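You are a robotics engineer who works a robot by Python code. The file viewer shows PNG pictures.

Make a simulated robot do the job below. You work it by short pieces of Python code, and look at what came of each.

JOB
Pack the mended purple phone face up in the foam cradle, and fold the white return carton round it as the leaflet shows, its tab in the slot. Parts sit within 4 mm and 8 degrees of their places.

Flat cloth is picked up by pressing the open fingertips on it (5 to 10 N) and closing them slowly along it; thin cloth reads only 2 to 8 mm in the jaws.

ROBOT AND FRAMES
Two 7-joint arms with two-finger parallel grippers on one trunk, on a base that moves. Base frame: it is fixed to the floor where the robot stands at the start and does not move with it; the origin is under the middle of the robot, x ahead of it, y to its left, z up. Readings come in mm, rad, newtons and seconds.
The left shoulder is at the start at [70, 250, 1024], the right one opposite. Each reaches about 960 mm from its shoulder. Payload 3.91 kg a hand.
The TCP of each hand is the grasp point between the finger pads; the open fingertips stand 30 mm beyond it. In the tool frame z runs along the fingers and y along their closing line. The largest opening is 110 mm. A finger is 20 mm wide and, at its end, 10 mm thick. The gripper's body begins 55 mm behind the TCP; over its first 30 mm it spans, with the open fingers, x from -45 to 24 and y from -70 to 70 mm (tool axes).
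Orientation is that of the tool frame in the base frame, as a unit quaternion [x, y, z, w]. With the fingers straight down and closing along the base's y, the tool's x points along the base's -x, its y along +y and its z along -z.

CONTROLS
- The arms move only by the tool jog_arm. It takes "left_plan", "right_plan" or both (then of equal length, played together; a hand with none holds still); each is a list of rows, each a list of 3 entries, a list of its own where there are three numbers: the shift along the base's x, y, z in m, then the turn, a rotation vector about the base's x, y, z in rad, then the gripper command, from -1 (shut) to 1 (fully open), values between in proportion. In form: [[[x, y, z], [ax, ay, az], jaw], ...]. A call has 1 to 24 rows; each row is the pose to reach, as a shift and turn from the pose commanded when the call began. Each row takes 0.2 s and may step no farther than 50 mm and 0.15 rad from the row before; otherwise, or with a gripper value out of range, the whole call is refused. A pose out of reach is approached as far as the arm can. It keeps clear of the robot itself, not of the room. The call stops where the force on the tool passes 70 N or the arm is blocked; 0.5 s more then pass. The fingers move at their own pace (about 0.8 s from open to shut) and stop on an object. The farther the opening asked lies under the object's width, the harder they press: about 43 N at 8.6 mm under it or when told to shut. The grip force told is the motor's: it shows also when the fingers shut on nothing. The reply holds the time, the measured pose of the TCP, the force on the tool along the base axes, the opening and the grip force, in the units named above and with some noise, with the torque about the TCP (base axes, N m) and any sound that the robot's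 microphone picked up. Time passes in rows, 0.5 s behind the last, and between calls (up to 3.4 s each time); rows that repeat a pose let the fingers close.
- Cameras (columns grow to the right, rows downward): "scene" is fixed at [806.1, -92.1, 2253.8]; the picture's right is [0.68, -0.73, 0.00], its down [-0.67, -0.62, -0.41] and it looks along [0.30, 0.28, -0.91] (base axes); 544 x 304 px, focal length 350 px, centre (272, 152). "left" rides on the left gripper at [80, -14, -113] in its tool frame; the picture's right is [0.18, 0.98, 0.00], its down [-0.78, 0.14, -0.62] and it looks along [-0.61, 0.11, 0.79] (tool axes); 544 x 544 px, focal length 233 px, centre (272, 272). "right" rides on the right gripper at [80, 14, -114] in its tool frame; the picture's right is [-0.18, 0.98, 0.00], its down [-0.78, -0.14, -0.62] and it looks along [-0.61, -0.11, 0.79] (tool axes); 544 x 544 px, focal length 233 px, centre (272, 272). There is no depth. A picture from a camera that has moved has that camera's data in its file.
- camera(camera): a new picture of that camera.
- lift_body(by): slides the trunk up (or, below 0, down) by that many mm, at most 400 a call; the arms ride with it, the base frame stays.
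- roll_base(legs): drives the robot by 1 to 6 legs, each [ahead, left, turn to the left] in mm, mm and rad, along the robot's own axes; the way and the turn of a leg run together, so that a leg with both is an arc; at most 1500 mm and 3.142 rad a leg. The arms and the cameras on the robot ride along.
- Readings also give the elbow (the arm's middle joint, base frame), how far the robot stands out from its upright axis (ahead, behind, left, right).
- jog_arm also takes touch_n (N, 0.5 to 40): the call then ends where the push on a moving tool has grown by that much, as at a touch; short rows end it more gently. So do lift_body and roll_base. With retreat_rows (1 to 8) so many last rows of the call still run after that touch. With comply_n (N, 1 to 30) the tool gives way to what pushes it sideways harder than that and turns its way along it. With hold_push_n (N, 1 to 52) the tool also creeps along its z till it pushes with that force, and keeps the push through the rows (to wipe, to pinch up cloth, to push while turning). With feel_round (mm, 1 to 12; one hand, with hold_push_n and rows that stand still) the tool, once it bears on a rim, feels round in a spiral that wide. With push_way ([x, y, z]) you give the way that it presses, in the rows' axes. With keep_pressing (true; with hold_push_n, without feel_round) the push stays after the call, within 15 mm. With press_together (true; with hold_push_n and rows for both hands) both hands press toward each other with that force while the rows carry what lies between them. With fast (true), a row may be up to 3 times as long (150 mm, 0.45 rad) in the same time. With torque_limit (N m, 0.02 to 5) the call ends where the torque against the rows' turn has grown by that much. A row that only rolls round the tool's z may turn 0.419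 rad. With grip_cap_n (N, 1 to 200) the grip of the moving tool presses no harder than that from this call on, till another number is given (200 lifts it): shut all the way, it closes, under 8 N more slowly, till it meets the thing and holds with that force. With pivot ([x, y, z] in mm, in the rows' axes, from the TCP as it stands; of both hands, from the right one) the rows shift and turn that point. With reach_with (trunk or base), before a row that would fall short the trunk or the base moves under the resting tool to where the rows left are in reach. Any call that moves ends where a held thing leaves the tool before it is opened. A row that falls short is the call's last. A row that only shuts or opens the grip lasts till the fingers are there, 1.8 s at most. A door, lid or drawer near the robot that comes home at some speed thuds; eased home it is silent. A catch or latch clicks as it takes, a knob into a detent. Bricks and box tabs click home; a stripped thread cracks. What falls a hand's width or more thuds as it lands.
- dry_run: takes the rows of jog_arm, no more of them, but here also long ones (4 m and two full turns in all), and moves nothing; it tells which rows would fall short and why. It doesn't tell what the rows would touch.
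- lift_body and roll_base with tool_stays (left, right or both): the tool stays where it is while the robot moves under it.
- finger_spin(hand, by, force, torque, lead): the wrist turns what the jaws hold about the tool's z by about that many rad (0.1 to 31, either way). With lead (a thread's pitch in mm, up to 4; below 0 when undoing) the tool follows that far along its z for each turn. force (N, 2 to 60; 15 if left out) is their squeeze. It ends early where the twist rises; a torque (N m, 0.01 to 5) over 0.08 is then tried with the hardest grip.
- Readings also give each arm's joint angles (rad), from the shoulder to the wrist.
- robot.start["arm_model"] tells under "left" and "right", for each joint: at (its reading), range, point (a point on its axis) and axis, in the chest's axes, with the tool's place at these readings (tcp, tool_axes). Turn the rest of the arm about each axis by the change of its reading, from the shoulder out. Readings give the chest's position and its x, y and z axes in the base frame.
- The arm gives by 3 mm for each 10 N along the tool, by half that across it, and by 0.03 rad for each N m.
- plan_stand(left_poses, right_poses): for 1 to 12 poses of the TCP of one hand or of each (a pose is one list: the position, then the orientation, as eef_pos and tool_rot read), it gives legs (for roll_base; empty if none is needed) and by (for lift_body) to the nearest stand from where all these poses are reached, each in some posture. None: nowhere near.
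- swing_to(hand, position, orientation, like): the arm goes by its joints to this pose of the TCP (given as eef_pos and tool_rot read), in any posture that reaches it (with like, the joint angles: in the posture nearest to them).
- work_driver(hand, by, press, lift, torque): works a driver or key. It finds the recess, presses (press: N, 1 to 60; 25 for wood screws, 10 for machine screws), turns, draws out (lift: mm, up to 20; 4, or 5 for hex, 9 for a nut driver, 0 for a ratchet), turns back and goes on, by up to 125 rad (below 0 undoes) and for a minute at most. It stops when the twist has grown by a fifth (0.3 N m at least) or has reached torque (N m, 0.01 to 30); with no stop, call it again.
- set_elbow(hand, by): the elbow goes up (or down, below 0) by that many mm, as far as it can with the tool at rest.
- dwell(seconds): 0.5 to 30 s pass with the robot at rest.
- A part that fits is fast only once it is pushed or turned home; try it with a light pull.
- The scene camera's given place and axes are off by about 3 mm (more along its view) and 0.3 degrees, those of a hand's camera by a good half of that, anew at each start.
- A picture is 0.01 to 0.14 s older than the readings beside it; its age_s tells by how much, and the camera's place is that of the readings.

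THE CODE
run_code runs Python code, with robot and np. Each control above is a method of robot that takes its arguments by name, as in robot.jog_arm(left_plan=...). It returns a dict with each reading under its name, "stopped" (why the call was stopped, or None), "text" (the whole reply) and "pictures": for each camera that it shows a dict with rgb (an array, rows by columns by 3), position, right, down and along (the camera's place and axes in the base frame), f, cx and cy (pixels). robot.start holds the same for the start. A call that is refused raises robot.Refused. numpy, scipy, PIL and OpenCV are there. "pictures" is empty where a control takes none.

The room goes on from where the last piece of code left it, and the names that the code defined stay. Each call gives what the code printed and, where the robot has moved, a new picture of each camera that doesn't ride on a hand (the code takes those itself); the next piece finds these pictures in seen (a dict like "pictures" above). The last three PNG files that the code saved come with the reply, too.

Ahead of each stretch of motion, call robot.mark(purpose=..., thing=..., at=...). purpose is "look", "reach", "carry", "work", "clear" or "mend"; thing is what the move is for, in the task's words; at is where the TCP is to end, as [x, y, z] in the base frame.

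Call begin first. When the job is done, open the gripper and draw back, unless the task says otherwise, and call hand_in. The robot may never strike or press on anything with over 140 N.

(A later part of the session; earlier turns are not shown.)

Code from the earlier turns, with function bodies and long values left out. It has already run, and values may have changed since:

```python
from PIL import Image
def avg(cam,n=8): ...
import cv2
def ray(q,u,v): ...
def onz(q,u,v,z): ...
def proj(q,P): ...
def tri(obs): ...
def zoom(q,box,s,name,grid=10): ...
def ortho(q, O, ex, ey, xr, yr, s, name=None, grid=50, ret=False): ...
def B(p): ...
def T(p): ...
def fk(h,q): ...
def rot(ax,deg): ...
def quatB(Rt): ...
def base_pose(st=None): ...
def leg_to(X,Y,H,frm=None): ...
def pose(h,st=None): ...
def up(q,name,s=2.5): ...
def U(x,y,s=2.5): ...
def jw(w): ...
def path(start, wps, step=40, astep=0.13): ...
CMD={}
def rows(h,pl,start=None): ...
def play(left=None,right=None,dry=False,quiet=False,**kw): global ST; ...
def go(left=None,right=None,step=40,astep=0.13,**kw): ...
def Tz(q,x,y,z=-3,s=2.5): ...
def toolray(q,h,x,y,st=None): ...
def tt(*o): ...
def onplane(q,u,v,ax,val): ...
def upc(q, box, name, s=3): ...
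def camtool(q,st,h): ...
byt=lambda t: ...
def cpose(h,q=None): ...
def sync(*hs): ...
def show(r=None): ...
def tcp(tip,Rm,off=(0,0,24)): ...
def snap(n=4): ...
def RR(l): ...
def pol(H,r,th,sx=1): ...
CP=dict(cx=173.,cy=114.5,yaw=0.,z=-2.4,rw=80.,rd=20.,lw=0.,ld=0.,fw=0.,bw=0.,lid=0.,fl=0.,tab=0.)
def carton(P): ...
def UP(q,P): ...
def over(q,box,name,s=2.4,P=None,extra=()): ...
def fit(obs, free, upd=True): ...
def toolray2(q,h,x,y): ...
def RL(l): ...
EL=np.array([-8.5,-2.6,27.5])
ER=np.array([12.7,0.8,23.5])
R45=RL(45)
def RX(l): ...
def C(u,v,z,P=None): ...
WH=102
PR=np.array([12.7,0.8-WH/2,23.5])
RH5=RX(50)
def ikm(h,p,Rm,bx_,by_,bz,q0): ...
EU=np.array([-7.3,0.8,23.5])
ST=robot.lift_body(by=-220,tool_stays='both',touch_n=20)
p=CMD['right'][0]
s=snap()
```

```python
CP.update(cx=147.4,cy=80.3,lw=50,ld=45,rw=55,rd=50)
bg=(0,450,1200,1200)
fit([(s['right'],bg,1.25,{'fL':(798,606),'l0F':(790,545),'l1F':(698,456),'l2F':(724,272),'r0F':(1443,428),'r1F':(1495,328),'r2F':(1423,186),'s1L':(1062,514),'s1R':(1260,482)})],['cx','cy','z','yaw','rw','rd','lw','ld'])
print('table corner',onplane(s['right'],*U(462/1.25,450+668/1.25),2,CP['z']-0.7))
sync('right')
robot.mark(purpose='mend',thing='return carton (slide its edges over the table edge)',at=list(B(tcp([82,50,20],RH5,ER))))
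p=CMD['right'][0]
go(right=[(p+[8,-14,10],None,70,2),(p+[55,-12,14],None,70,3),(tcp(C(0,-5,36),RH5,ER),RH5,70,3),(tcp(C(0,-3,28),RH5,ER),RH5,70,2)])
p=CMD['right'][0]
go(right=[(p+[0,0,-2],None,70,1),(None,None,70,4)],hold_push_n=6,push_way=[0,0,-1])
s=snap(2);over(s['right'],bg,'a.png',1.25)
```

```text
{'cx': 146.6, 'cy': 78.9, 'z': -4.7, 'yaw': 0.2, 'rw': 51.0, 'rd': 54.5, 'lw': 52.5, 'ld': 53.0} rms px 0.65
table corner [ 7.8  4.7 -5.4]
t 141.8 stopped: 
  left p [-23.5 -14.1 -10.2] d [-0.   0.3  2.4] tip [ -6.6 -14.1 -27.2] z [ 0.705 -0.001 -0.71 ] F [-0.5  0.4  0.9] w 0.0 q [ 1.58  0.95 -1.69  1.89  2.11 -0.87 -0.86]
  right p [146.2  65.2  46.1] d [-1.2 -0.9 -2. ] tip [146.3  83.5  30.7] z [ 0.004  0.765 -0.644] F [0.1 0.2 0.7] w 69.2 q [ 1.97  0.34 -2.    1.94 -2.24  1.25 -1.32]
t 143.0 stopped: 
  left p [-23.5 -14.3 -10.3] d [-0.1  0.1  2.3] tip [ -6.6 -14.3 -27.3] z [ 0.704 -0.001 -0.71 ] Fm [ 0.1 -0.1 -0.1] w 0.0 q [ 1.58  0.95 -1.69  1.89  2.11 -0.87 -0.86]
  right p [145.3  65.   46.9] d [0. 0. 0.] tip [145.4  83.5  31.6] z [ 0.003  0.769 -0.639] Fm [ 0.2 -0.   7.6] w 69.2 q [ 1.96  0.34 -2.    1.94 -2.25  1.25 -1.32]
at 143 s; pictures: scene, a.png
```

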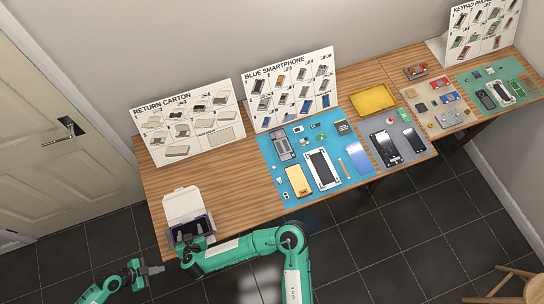

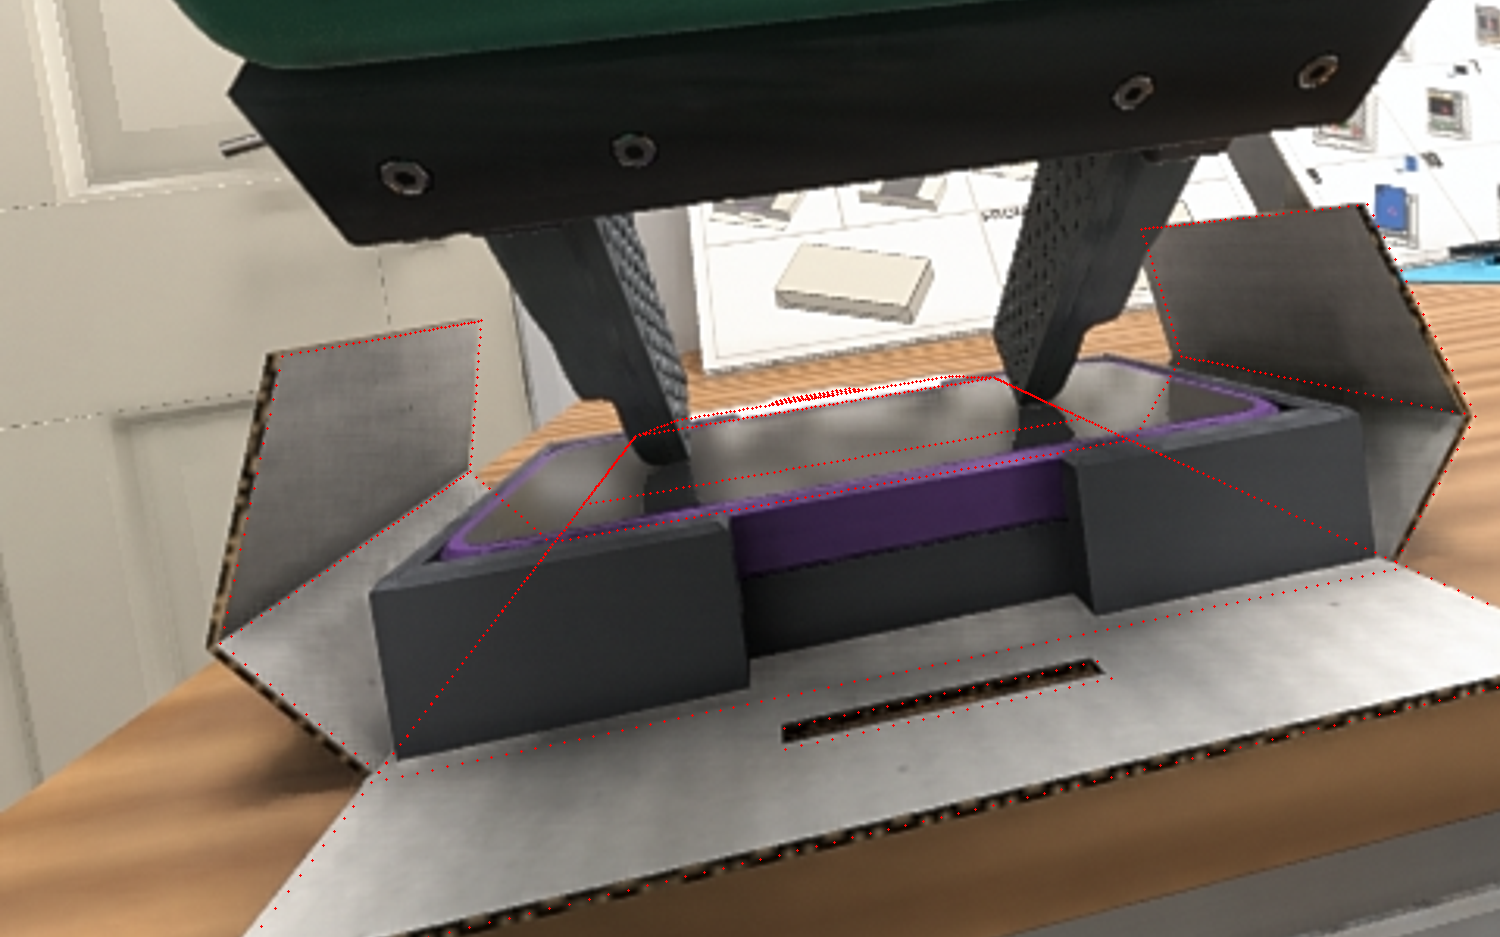

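```python
def shift(a,b,box):
    f=lambda q:np.array(Image.fromarray(q['rgb']).rotate(180).convert('L').crop([int(v/2.5) for v in box]),np.float32)
    A,Bb=f(a),f(b);m=np.eye(2,3,dtype=np.float32)
    cc,m=cv2.findTransformECC(A,Bb,m,cv2.MOTION_TRANSLATION);return m[:,2],cc
p=CMD['right'][0];s0=s
go(right=[(p+[-8,-3.4,0.5],None,70,3)])
s=snap(2);d,cc=shift(s0['right'],s['right'],(600,985,700,1060));print(d,cc)
if np.abs(d).max()<2.5:
    go(right=[(p+[-63,-26.7,0.5],None,70,8),(p+[-66,-28,0.5],None,70,1),(None,None,70,2)])
    CP['cx']-=66;CP['cy']-=28
    s=snap()
over(s['right'],(0,450,1300,1360),'a.png',1.15);over(s['left'],(100,560,1000,1000),'b.png',1.7)
```

```text
t 143.9 stopped: 
  left p [-23.6 -14.2 -10.2] d [-0.1  0.2  2.4] tip [ -6.6 -14.2 -27.2] z [ 0.704 -0.001 -0.71 ] F [-0.1  0.9 -0.6] w 0.0 q [ 1.58  0.95 -1.69  1.89  2.11 -0.87 -0.86]
  right p [138.2  61.9  47.2] d [ 0.9  0.3 -0.2] tip [138.3  80.3  31.9] z [ 0.006  0.768 -0.64 ] F [-0.3 -0.8  3.6] w 69.2 q [ 1.96  0.32 -2.    1.93 -2.24  1.26 -1.31]
[16.549 -7.506] 0.9495690296414468
at 144 s; pictures: scene, a.png, b.png
```

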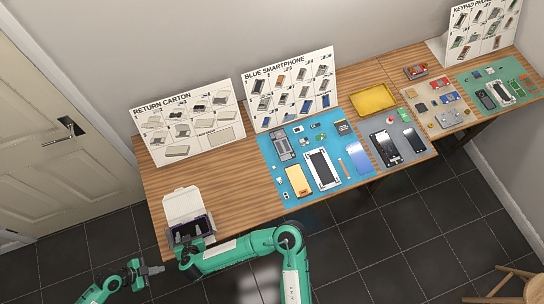

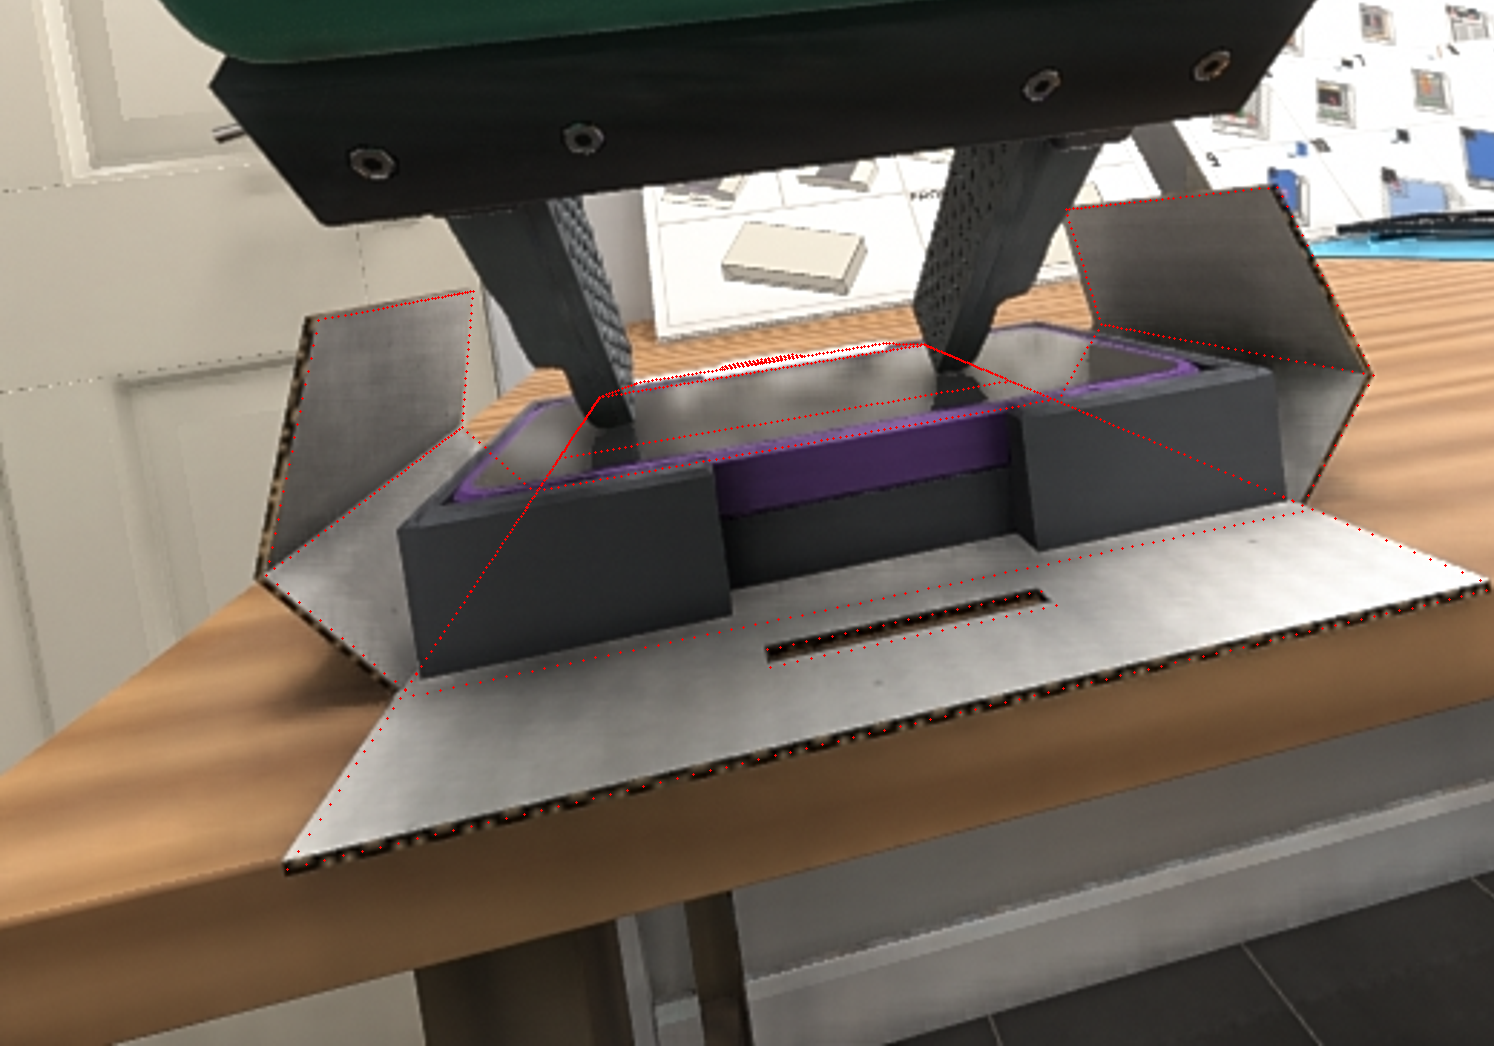

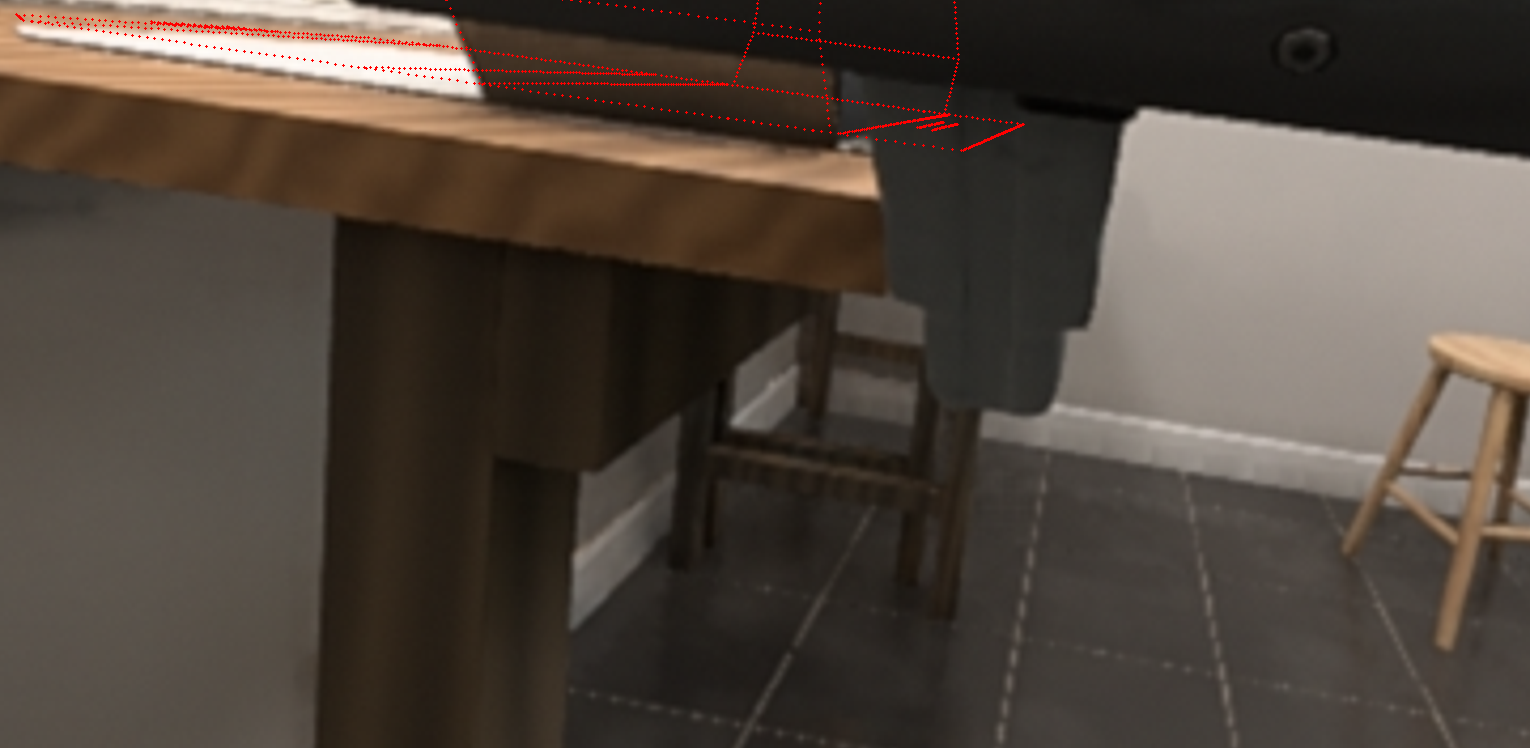

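```python
R40=RL(40);R60=RX(60);LP=np.array([11.2,-2.6,27.5])
CPL=dict(CP);CPL.update(cx=147.3,cy=77.8,z=-8,yaw=0.2)
p=CMD['right'][0];sync('left')
a=dict(left=[(tcp([-8,-10,45],R45,EL),R45,90,2),(tcp([15,55,90],R40,EL),R40,90,3),(tcp([85,77.8,85],R40,LP),R40,90,3),(tcp(C(0,0.8,48,CPL),R40,LP),R40,90,3),(tcp(C(0,0.8,32,CPL),R40,LP),R40,90,2)],
       right=[(p+[0,-8,14],None,56,1),(tcp([125,5,50],RH5,EU),RH5,56,3),(tcp([100,-38,15],R60,EU),R60,56,2),(tcp([81,-30,-22],R60,EU),R60,56,3)])
r=go(**a,dry=True)
if 'fall short' not in r['text']:
    go(**a);s=snap()
    over(s['left'],(200,560,1100,1200),'b.png',1.6,CPL);over(s['right'],bg,'a.png',1.2)
```

```text
every row is in reach
t 146.9 stopped: 
  left p [140.2  80.8  51.2] d [ 2.  -0.4 -1. ] tip [155.8  80.7  32.9] z [ 0.646 -0.002 -0.763] F [0.2 0.5 0.7] w 90.0 q [ 1.71  0.45 -1.69  1.48  2.13 -0.95 -0.71]
  right p [ 84.8 -55.6 -19.9] d [ 3.  -1.6 -3.3] tip [ 84.8 -34.9 -31.9] z [-0.002  0.865 -0.501] F [ 0.  -0.1  0.6] w 55.8 q [ 1.87  0.06 -2.07  2.14 -2.47  1.6  -0.88]
at 147 s; pictures: scene, b.png, a.png
```

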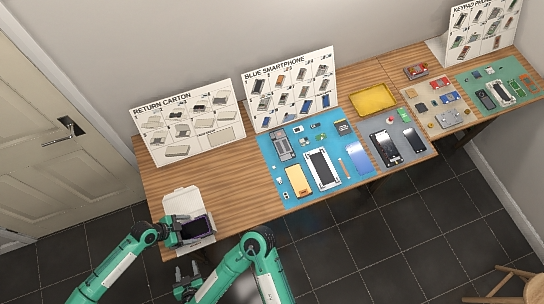

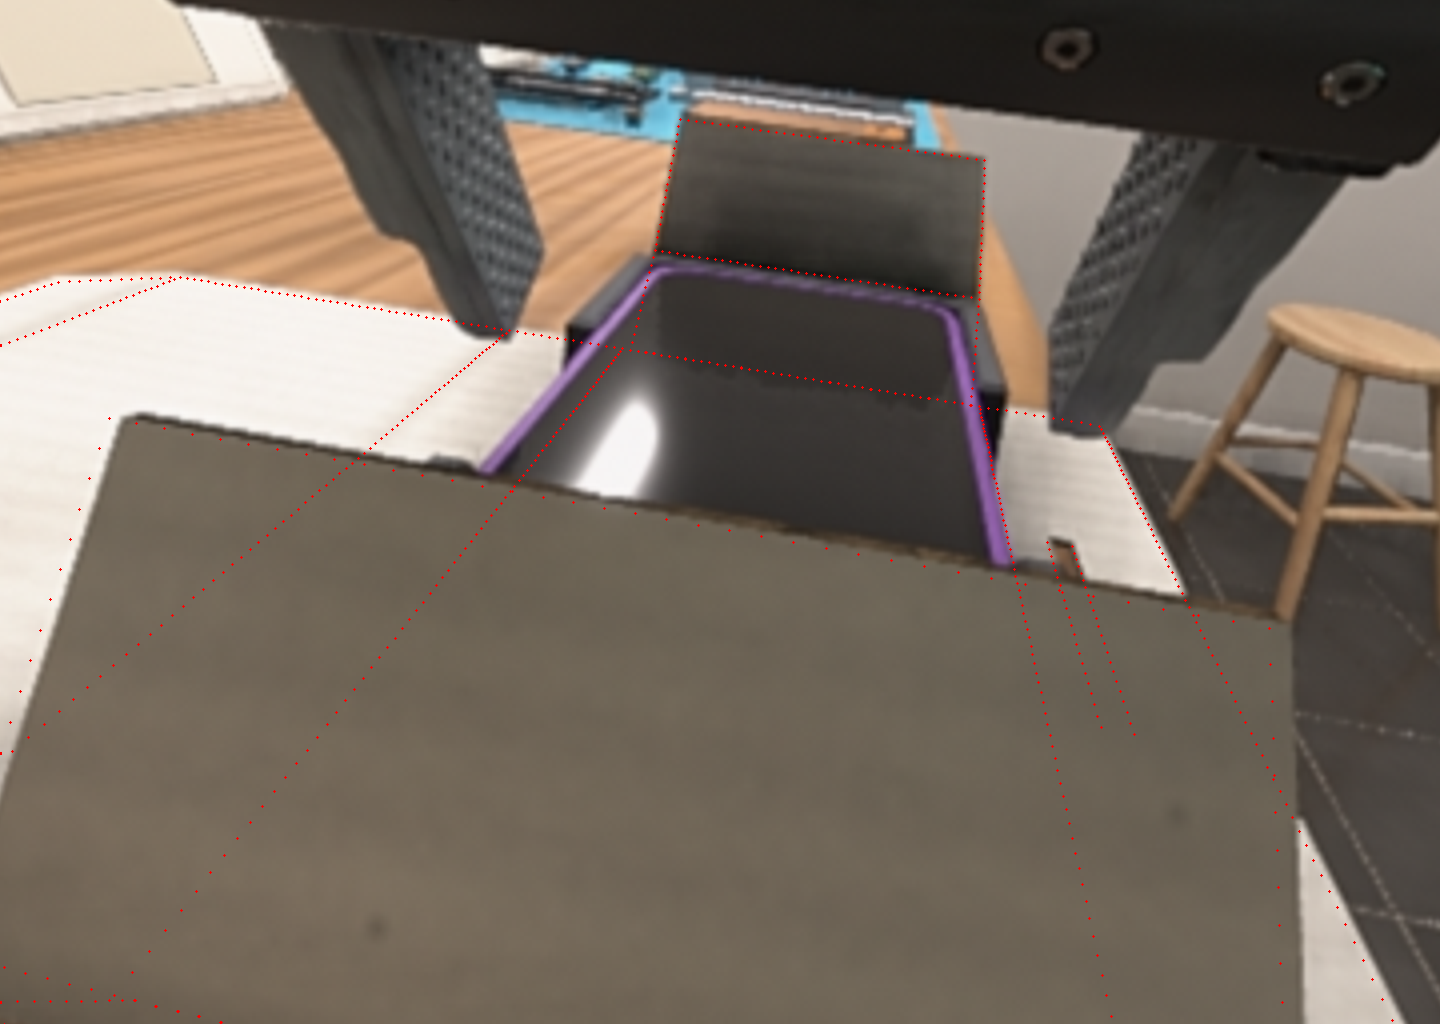

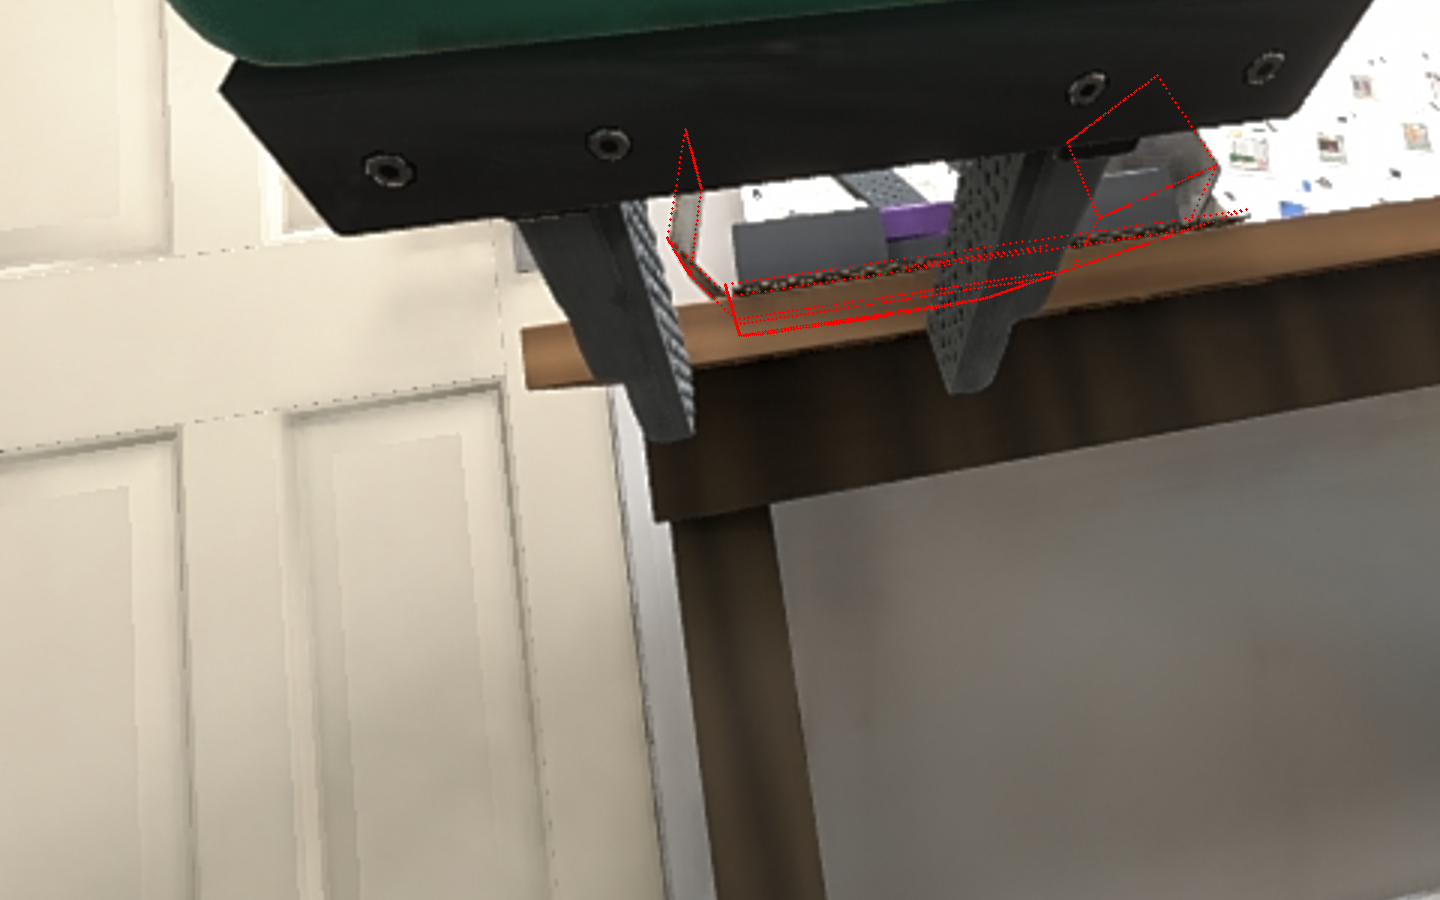

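```python
sync('left')
go(left=[(tcp(C(0,0.8,13,CPL),R40,LP),R40,88,3),(None,None,60,3)],grip_cap_n=25)
s0=snap(2)
if 70<ST['left_grip_width']<76:
    p=CMD['left'][0]
    go(left=[(p+[0,0,-2],None,60,2),(p+[-4,-1.7,-2],None,60,1),(p+[-62,-26.3,-2],None,60,9),(p+[-66,-28,-2],None,60,1),(None,None,60,2)])
    for P in(CP,CPL): P['cx']-=66;P['cy']-=28
    CP['z']=-6.3
    s=snap();over(s['left'],(0,560,1300,1360),'b.png',1.1,CPL);over(s['right'],bg,'a.png',1.2)
```

```text
t 148.8 stopped: 
  left p [137.2  81.4  30.6] d [-1.   0.2 -2.7] tip [152.6  81.4  12.1] z [ 0.641 -0.001 -0.768] Fm [0.2 0.9 0.3] w 73.9 q [ 1.68  0.46 -1.7   1.48  2.11 -0.93 -0.72]
  right p [ 84.8 -55.6 -19.8] d [ 3.  -1.6 -3.2] tip [ 84.8 -34.9 -31.8] z [-0.002  0.865 -0.501] Fm [-0.1 -0.2  0.4] w 55.8 q [ 1.87  0.06 -2.07  2.14 -2.47  1.61 -0.88]
t 151.9 stopped: 
  left p [71.9 55.  30. ] d [-0.3  1.8 -1.3] tip [87.3 55.  11.6] z [ 0.643 -0.    -0.766] Fm [0.5 0.4 2.9] w 73.9 q [ 1.69  0.63 -1.7   1.64  2.11 -0.95 -0.74]
  right p [ 84.7 -55.8 -19.8] d [ 2.9 -1.8 -3.2] tip [ 84.6 -35.  -31.8] z [-0.002  0.866 -0.501] Fm [-0.3 -0.  -0.1] w 55.8 q [ 1.88  0.06 -2.07  2.14 -2.47  1.6  -0.88]
at 152 s; pictures: scene, b.png, a.png
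```

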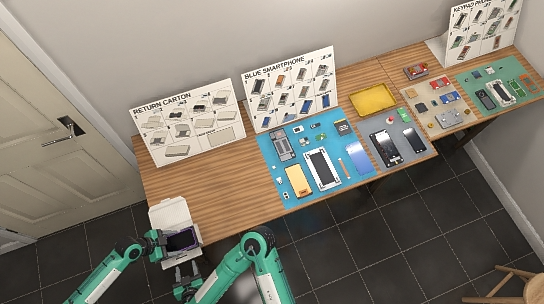

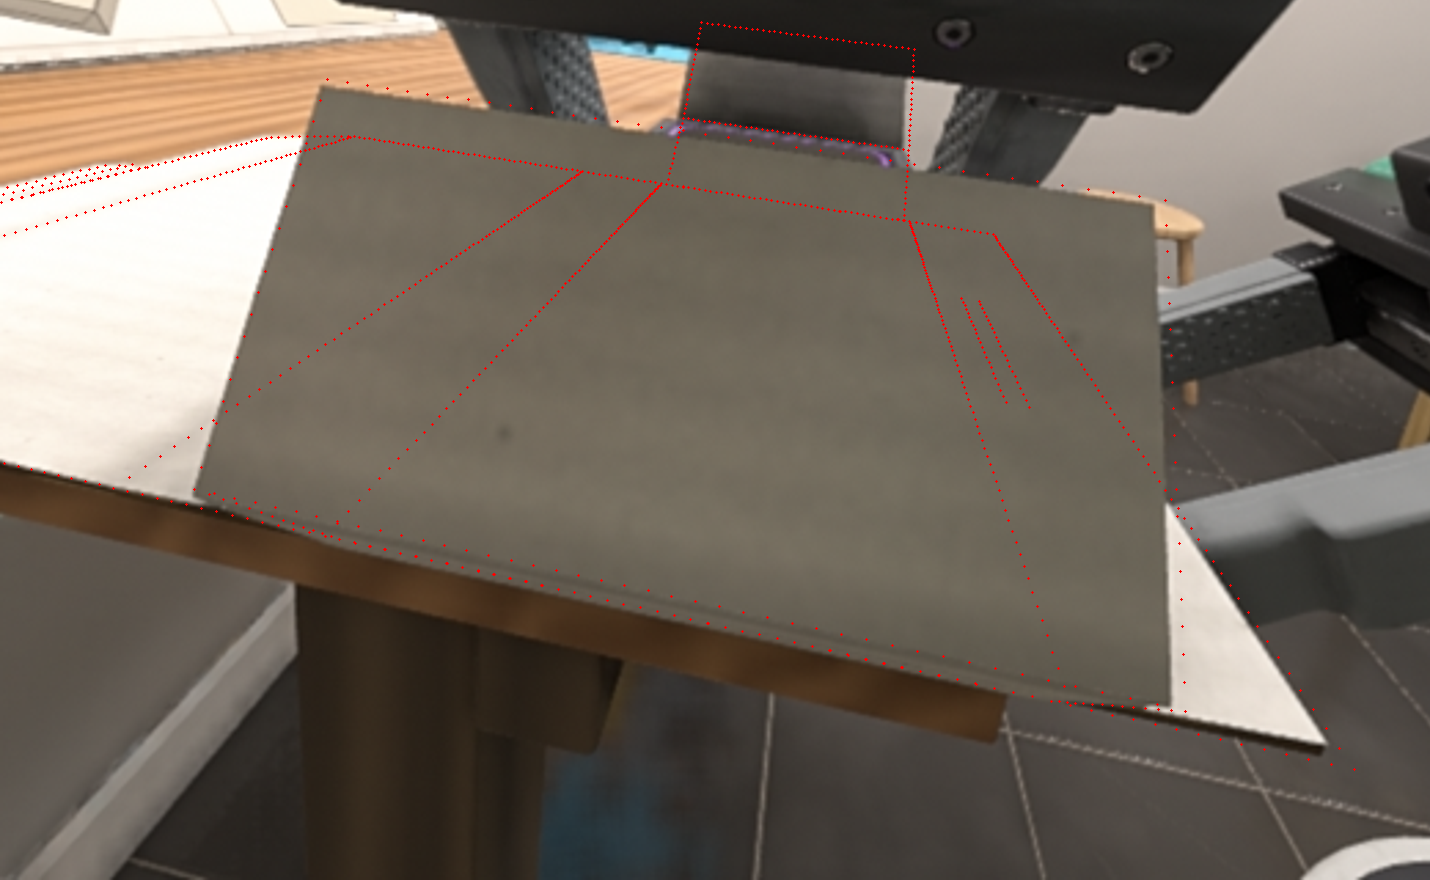

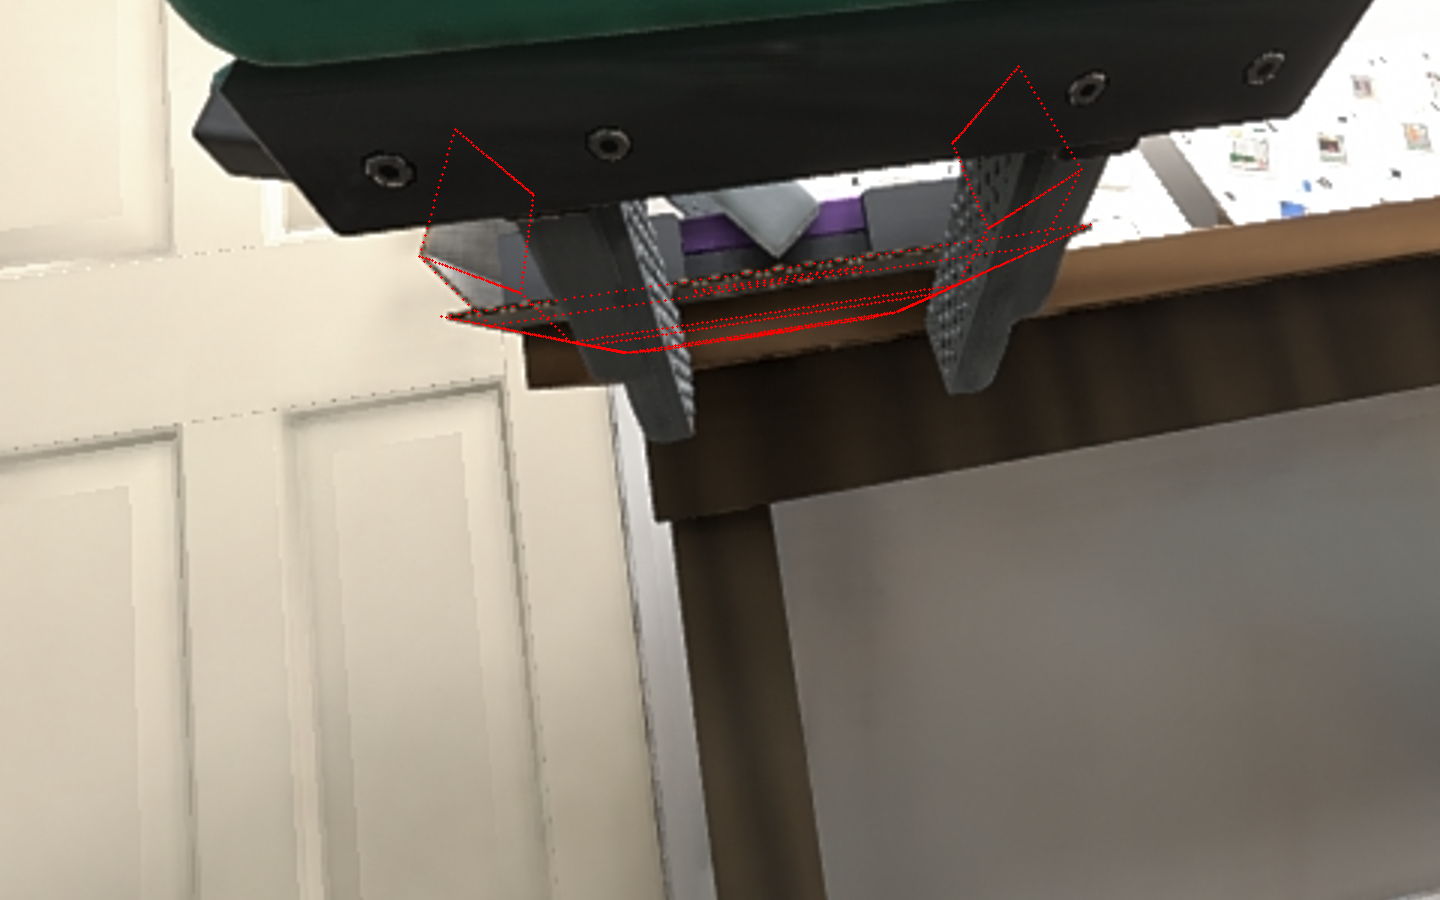

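```python
CP.update(cx=81.3,cy=52.3);CPL.update(cx=82,cy=51)
def arcF(r,th): return C(0,-45.7-0.8*np.sin(np.radians(th))-r*np.cos(np.radians(th)),r*np.sin(np.radians(th))-0.8*np.cos(np.radians(th)))
sync('right');p=CMD['left'][0]
robot.mark(purpose='work',thing='return carton, front wall',at=list(B(tcp(arcF(22,88),R60,EU))))
go(left=[(p+[0,0,-2.5],None,60,2)],right=[(tcp(C(0,-70,-10),R60,EU),R60,56,2)]+[(tcp(arcF(23,th),R60,EU),R60,56) for th in(-5,12,28,44,58,70,80,86)]+[(None,None,56,3)])
CP['fw']=CPL['fw']=86
s=snap();over(s['left'],(0,560,1300,1360),'b.png',1.1,CPL);over(s['right'],(300,560,1000,960),'a.png',2.1)
```

```text
t 154.6 stopped: 
  left p [69.7 55.7 29.8] d [-2.5  2.5  1. ] tip [85.1 55.7 11.4] z [ 0.642  0.004 -0.767] Fm [-1.   7.2  5.8] w 73.8 q [ 1.7   0.63 -1.72  1.63  2.12 -0.93 -0.75]
  right p [ 80.1 -21.2  22.6] d [-2.2 -1.4  0.6] tip [79.9 -0.6 10.4] z [-0.007  0.86  -0.51 ] Fm [ 0.8 -8.6 -4.2] w 55.8 q [ 1.94  0.12 -2.02  2.08 -2.4   1.51 -1.  ]
at 155 s; pictures: scene, b.png, a.png
```

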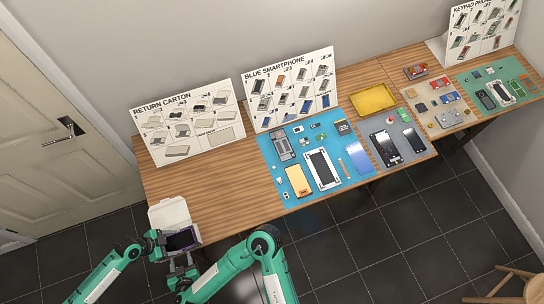

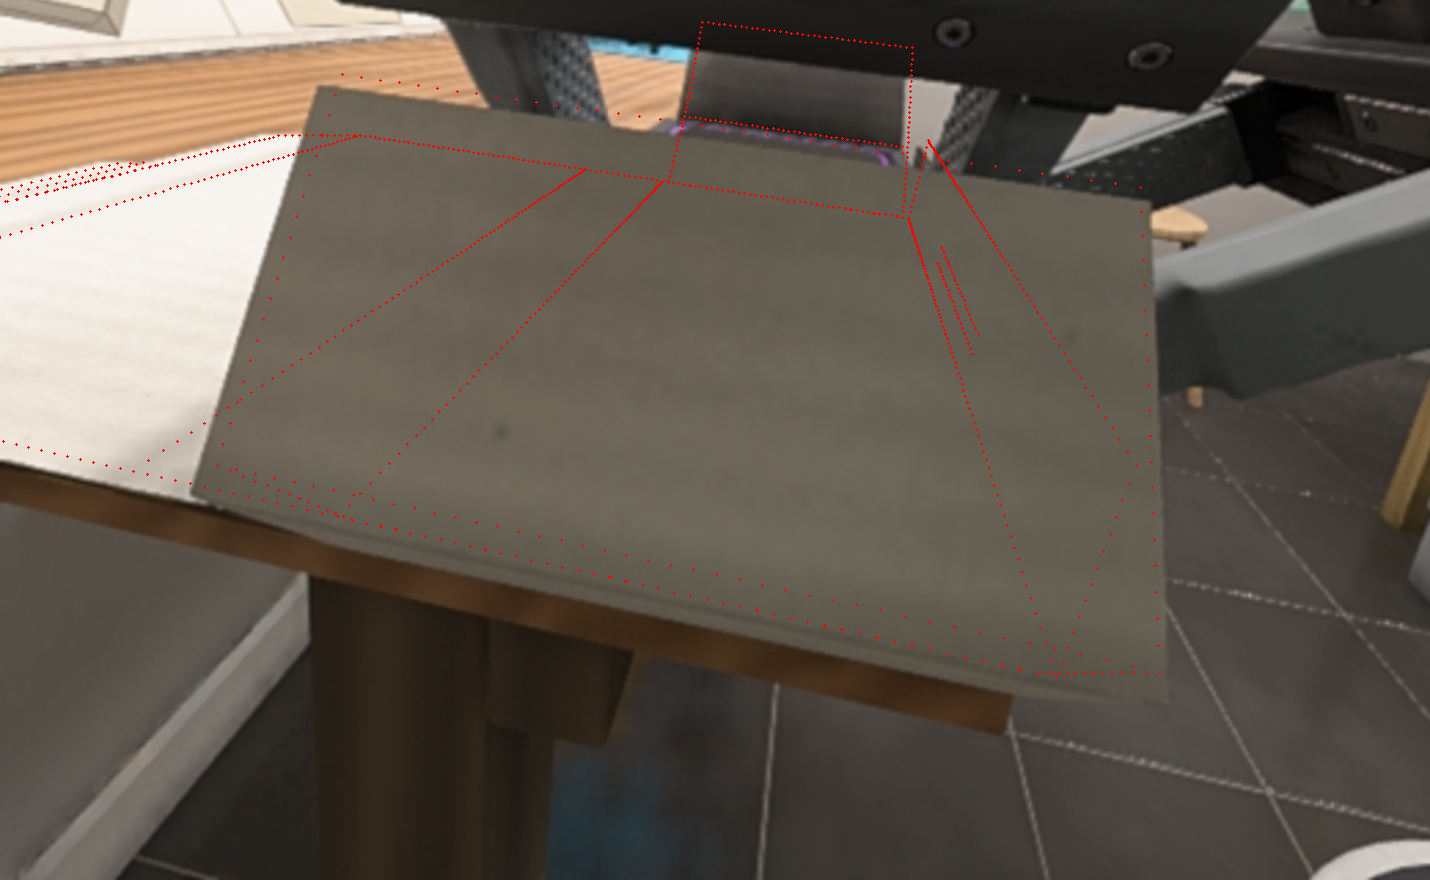

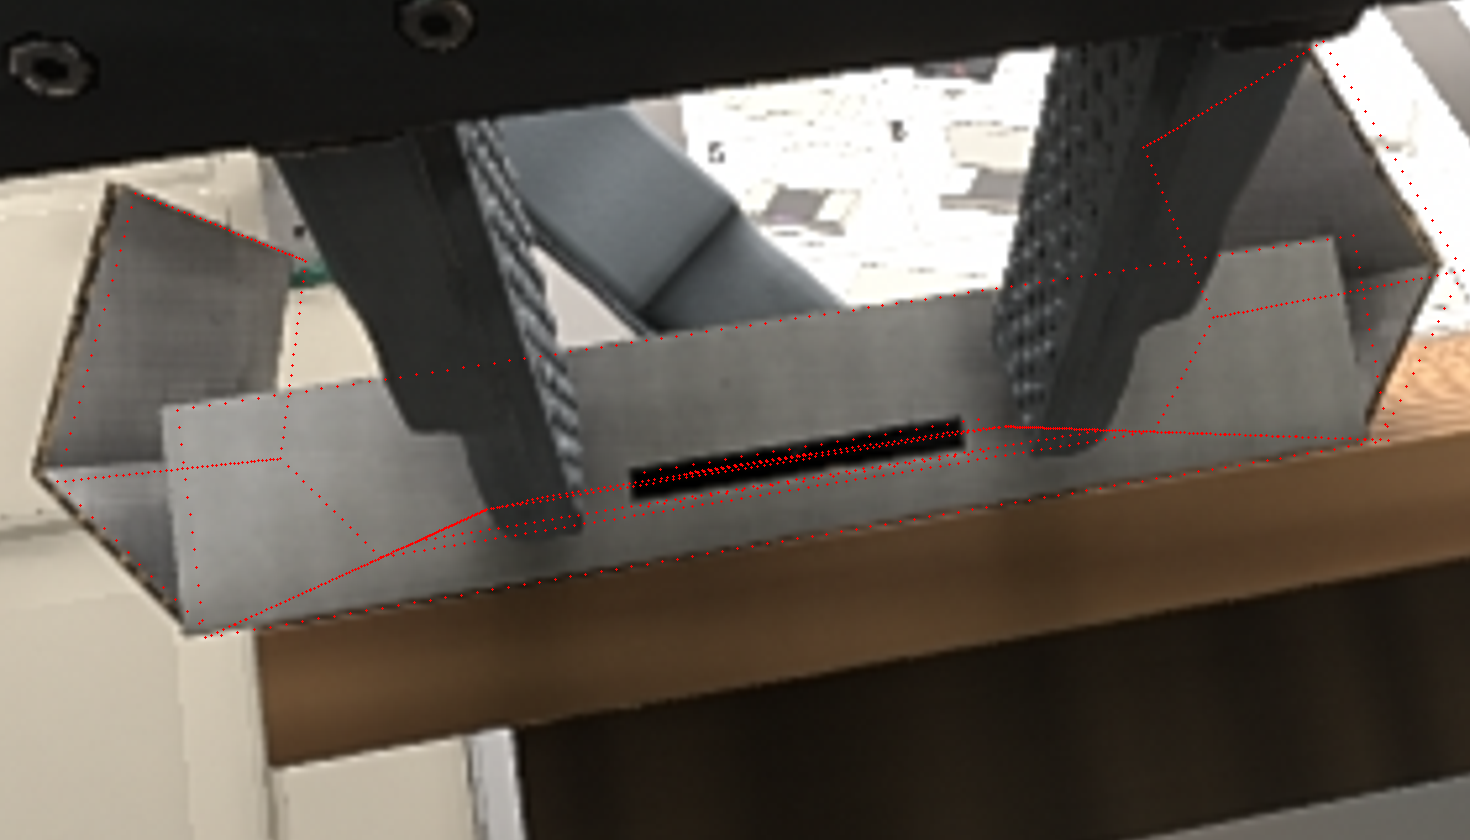

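```python
bw_=(300,560,1000,960)
fit([(s['right'],bw_,2.1,{'fL':(161,408),'fR':(1333,236),'bLF':(184,634),'bRF':(1369,438),'l1F':(36,471),'l2F':(112,183),'r1F':(1441,264),'r2F':(1309,48),'l2B':(289,256)})],['cx','cy','z','yaw','rw','rd','lw','ld','fw'])
for k,xy in {'s1L':(629,469),'s0L':(632,500),'s1R':(959,415),'s0R':(963,444)}.items():
    print(k,onplane(s['right'],*U(300+xy[0]/2.1,560+xy[1]/2.1),1,CP['cy']-46.7)-C(0,0,0))
robot.mark(purpose='mend',thing='return carton, dust flaps',at=list(B([20,58,50])))
p=CMD['left'][0];q=CMD['right'][0]
go(left=[(p,None,60,2),(p+[0,0,4],None,84,2),(p+[-6,0,28],None,84,2)],right=[(q+[0,-25,2],None,56,2),(q+[20,-35,25],None,WH,4)],quiet=True);sync()
CPL.update(cx=80.5,cy=51.5)
go(left=[(tcp(C(-45,4,78,CPL),R40,LP),R40,0,2),(tcp(C(-108,7,76,CPL),R45,LP),R45,0,3),(tcp(C(-103,7,58,CPL),R45,EL),R45,0,3)],
   right=[(tcp(C(101,-75,52),RH5,PR),RH5,WH,4),(tcp(C(101,-30,52),RH5,PR),RH5,WH,4)])
CP['fw']=CPL['fw']=45
s=snap();over(s['left'],(200,560,1100,1100),'b.png',1.5,CPL);over(s['right'],bg,'a.png',1.2)
```

```text
{'cx': 78.5, 'cy': 52.4, 'z': -5.5, 'yaw': 1.1, 'rw': 50.4, 'rd': 54.9, 'lw': 54.1, 'ld': 50.5, 'fw': 87.7} rms px 0.53
s1L [-21.9 -46.7  11.9]
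s0L [-22.1 -46.7   7.9]
s1R [ 23.3 -46.7  12.2]
s0R [ 23.2 -46.7   8.2]
t 158.3 stopped: 
  left p [-50.   62.1  63.7] d [-2.1  1.4  0.2] tip [-33.   62.1  46.7] z [ 0.709 -0.002 -0.705] F [ 0.1 -0.7  0.2] w 29.7 q [ 1.68  0.86 -1.62  1.62  2.26 -1.08 -0.97]
  right p [130.5  15.3  70.1] d [ 0.7  0.8 -1.2] tip [130.5  33.7  54.7] z [ 0.001  0.766 -0.643] F [0.4 0.2 0. ] w 102.4 q [ 2.02  0.32 -1.94  2.04 -2.18  1.35 -1.27]
at 159 s; pictures: scene, b.png, a.png
```

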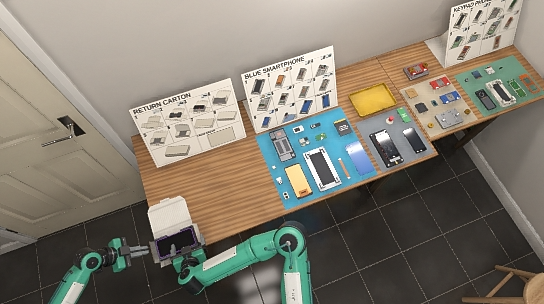

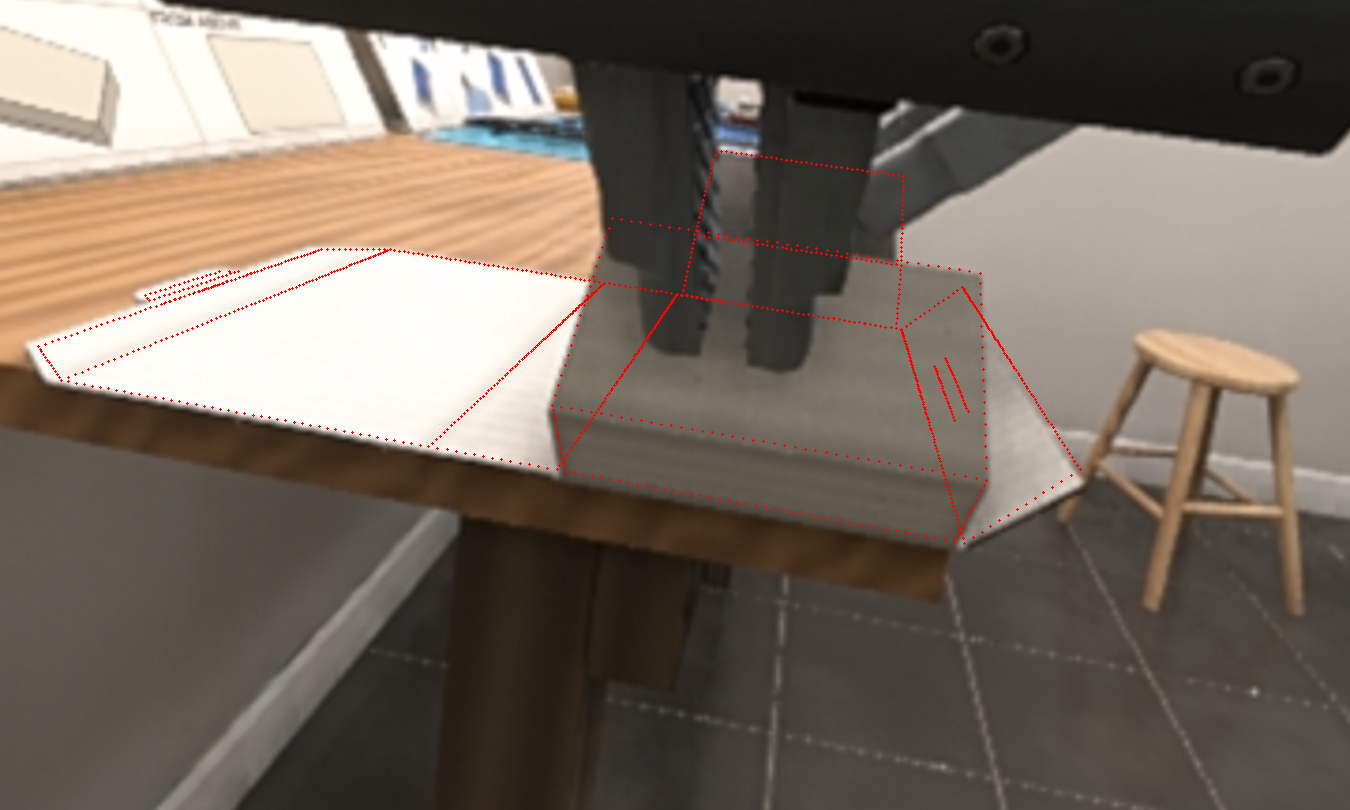

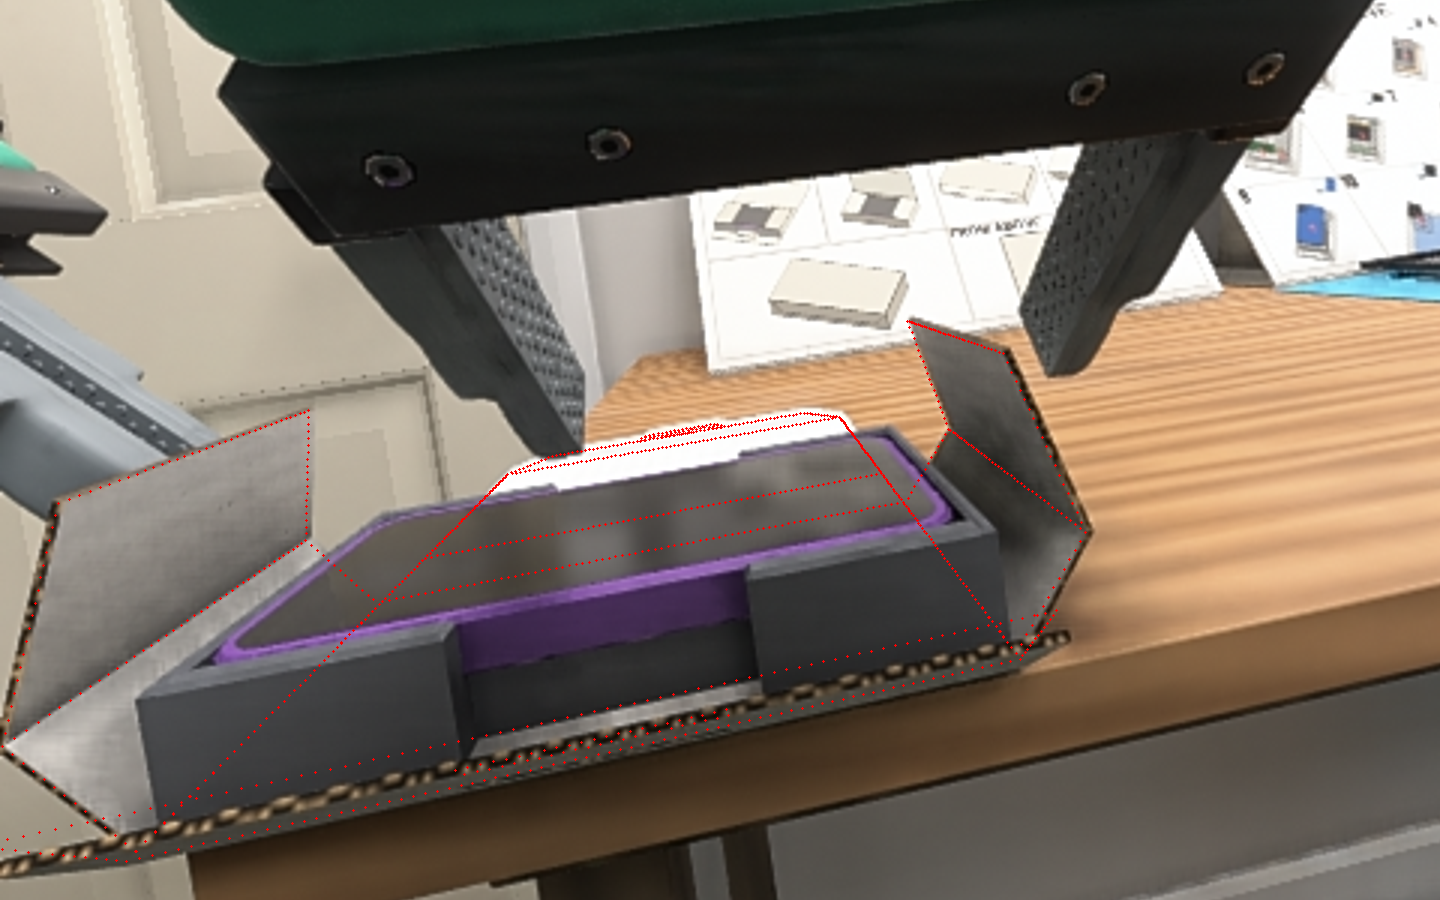

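```python
sync()
robot.mark(purpose='work',thing='return carton, dust flaps',at=list(B(tcp(C(51,-30.5,27),RH5,PR))))
go(left=[(tcp(C(u,6,z,CPL),R45,LP),R45,0) for u,z in((-104,47),(-91,49),(-77,49),(-64,44.5),(-57,37),(-53.5,30),(-53,27.5))],
   right=[(tcp(C(u,-30.5,z),RH5,PR),RH5,WH) for u,z in((100,52),(96,51.5),(91,51),(84,51),(77,50),(70,47.5),(64,44.5),(56.5,37),(52,31),(51,28),(51,28))])
go(right=[(None,None,WH,5)],hold_push_n=14,push_way=[0,0,-1],keep_pressing=True)
for P in(CP,CPL):P.update(lw=90,ld=92,rw=90,rd=92,fw=42)
s=snap();over(s['left'],(200,560,1100,1100),'b.png',1.5,CPL);over(s['right'],bg,'a.png',1.2)
```

```text
t 161.5 stopped: 
  left p [16.  57.1 49.1] d [ 0.  -2.8  2.3] tip [33.  57.1 32.2] z [ 0.708 -0.002 -0.706] F [ 0.4 -0.8  3.2] w 0.0 q [ 1.66  0.76 -1.64  1.64  2.21 -0.98 -0.88]
  right p [77.  15.2 49.3] d [-2.8  2.1  2. ] tip [77.  33.6 34. ] z [ 0.     0.768 -0.64 ] F [-0.5  0.6  4.8] w 102.4 q [ 1.96  0.18 -1.93  1.96 -2.2   1.38 -1.21]
t 162.7 stopped: 
  left p [16.  56.9 49.1] d [ 0.  -3.1  2.3] tip [33.  56.8 32.2] z [ 0.708 -0.002 -0.706] Fm [-0.1  0.   3.1] w 0.0 q [ 1.66  0.76 -1.64  1.64  2.21 -0.98 -0.88]
  right p [78.5 13.7 47.3] d [0. 0. 0.] tip [78.5 32.3 32.1] z [-0.001  0.773 -0.634] Fm [ 0.2 -0.1 12. ] w 102.2 q [ 1.96  0.18 -1.94  1.96 -2.21  1.38 -1.21]
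  right_still pressing with : 14
at 163 s; pictures: scene, b.png, a.png
```

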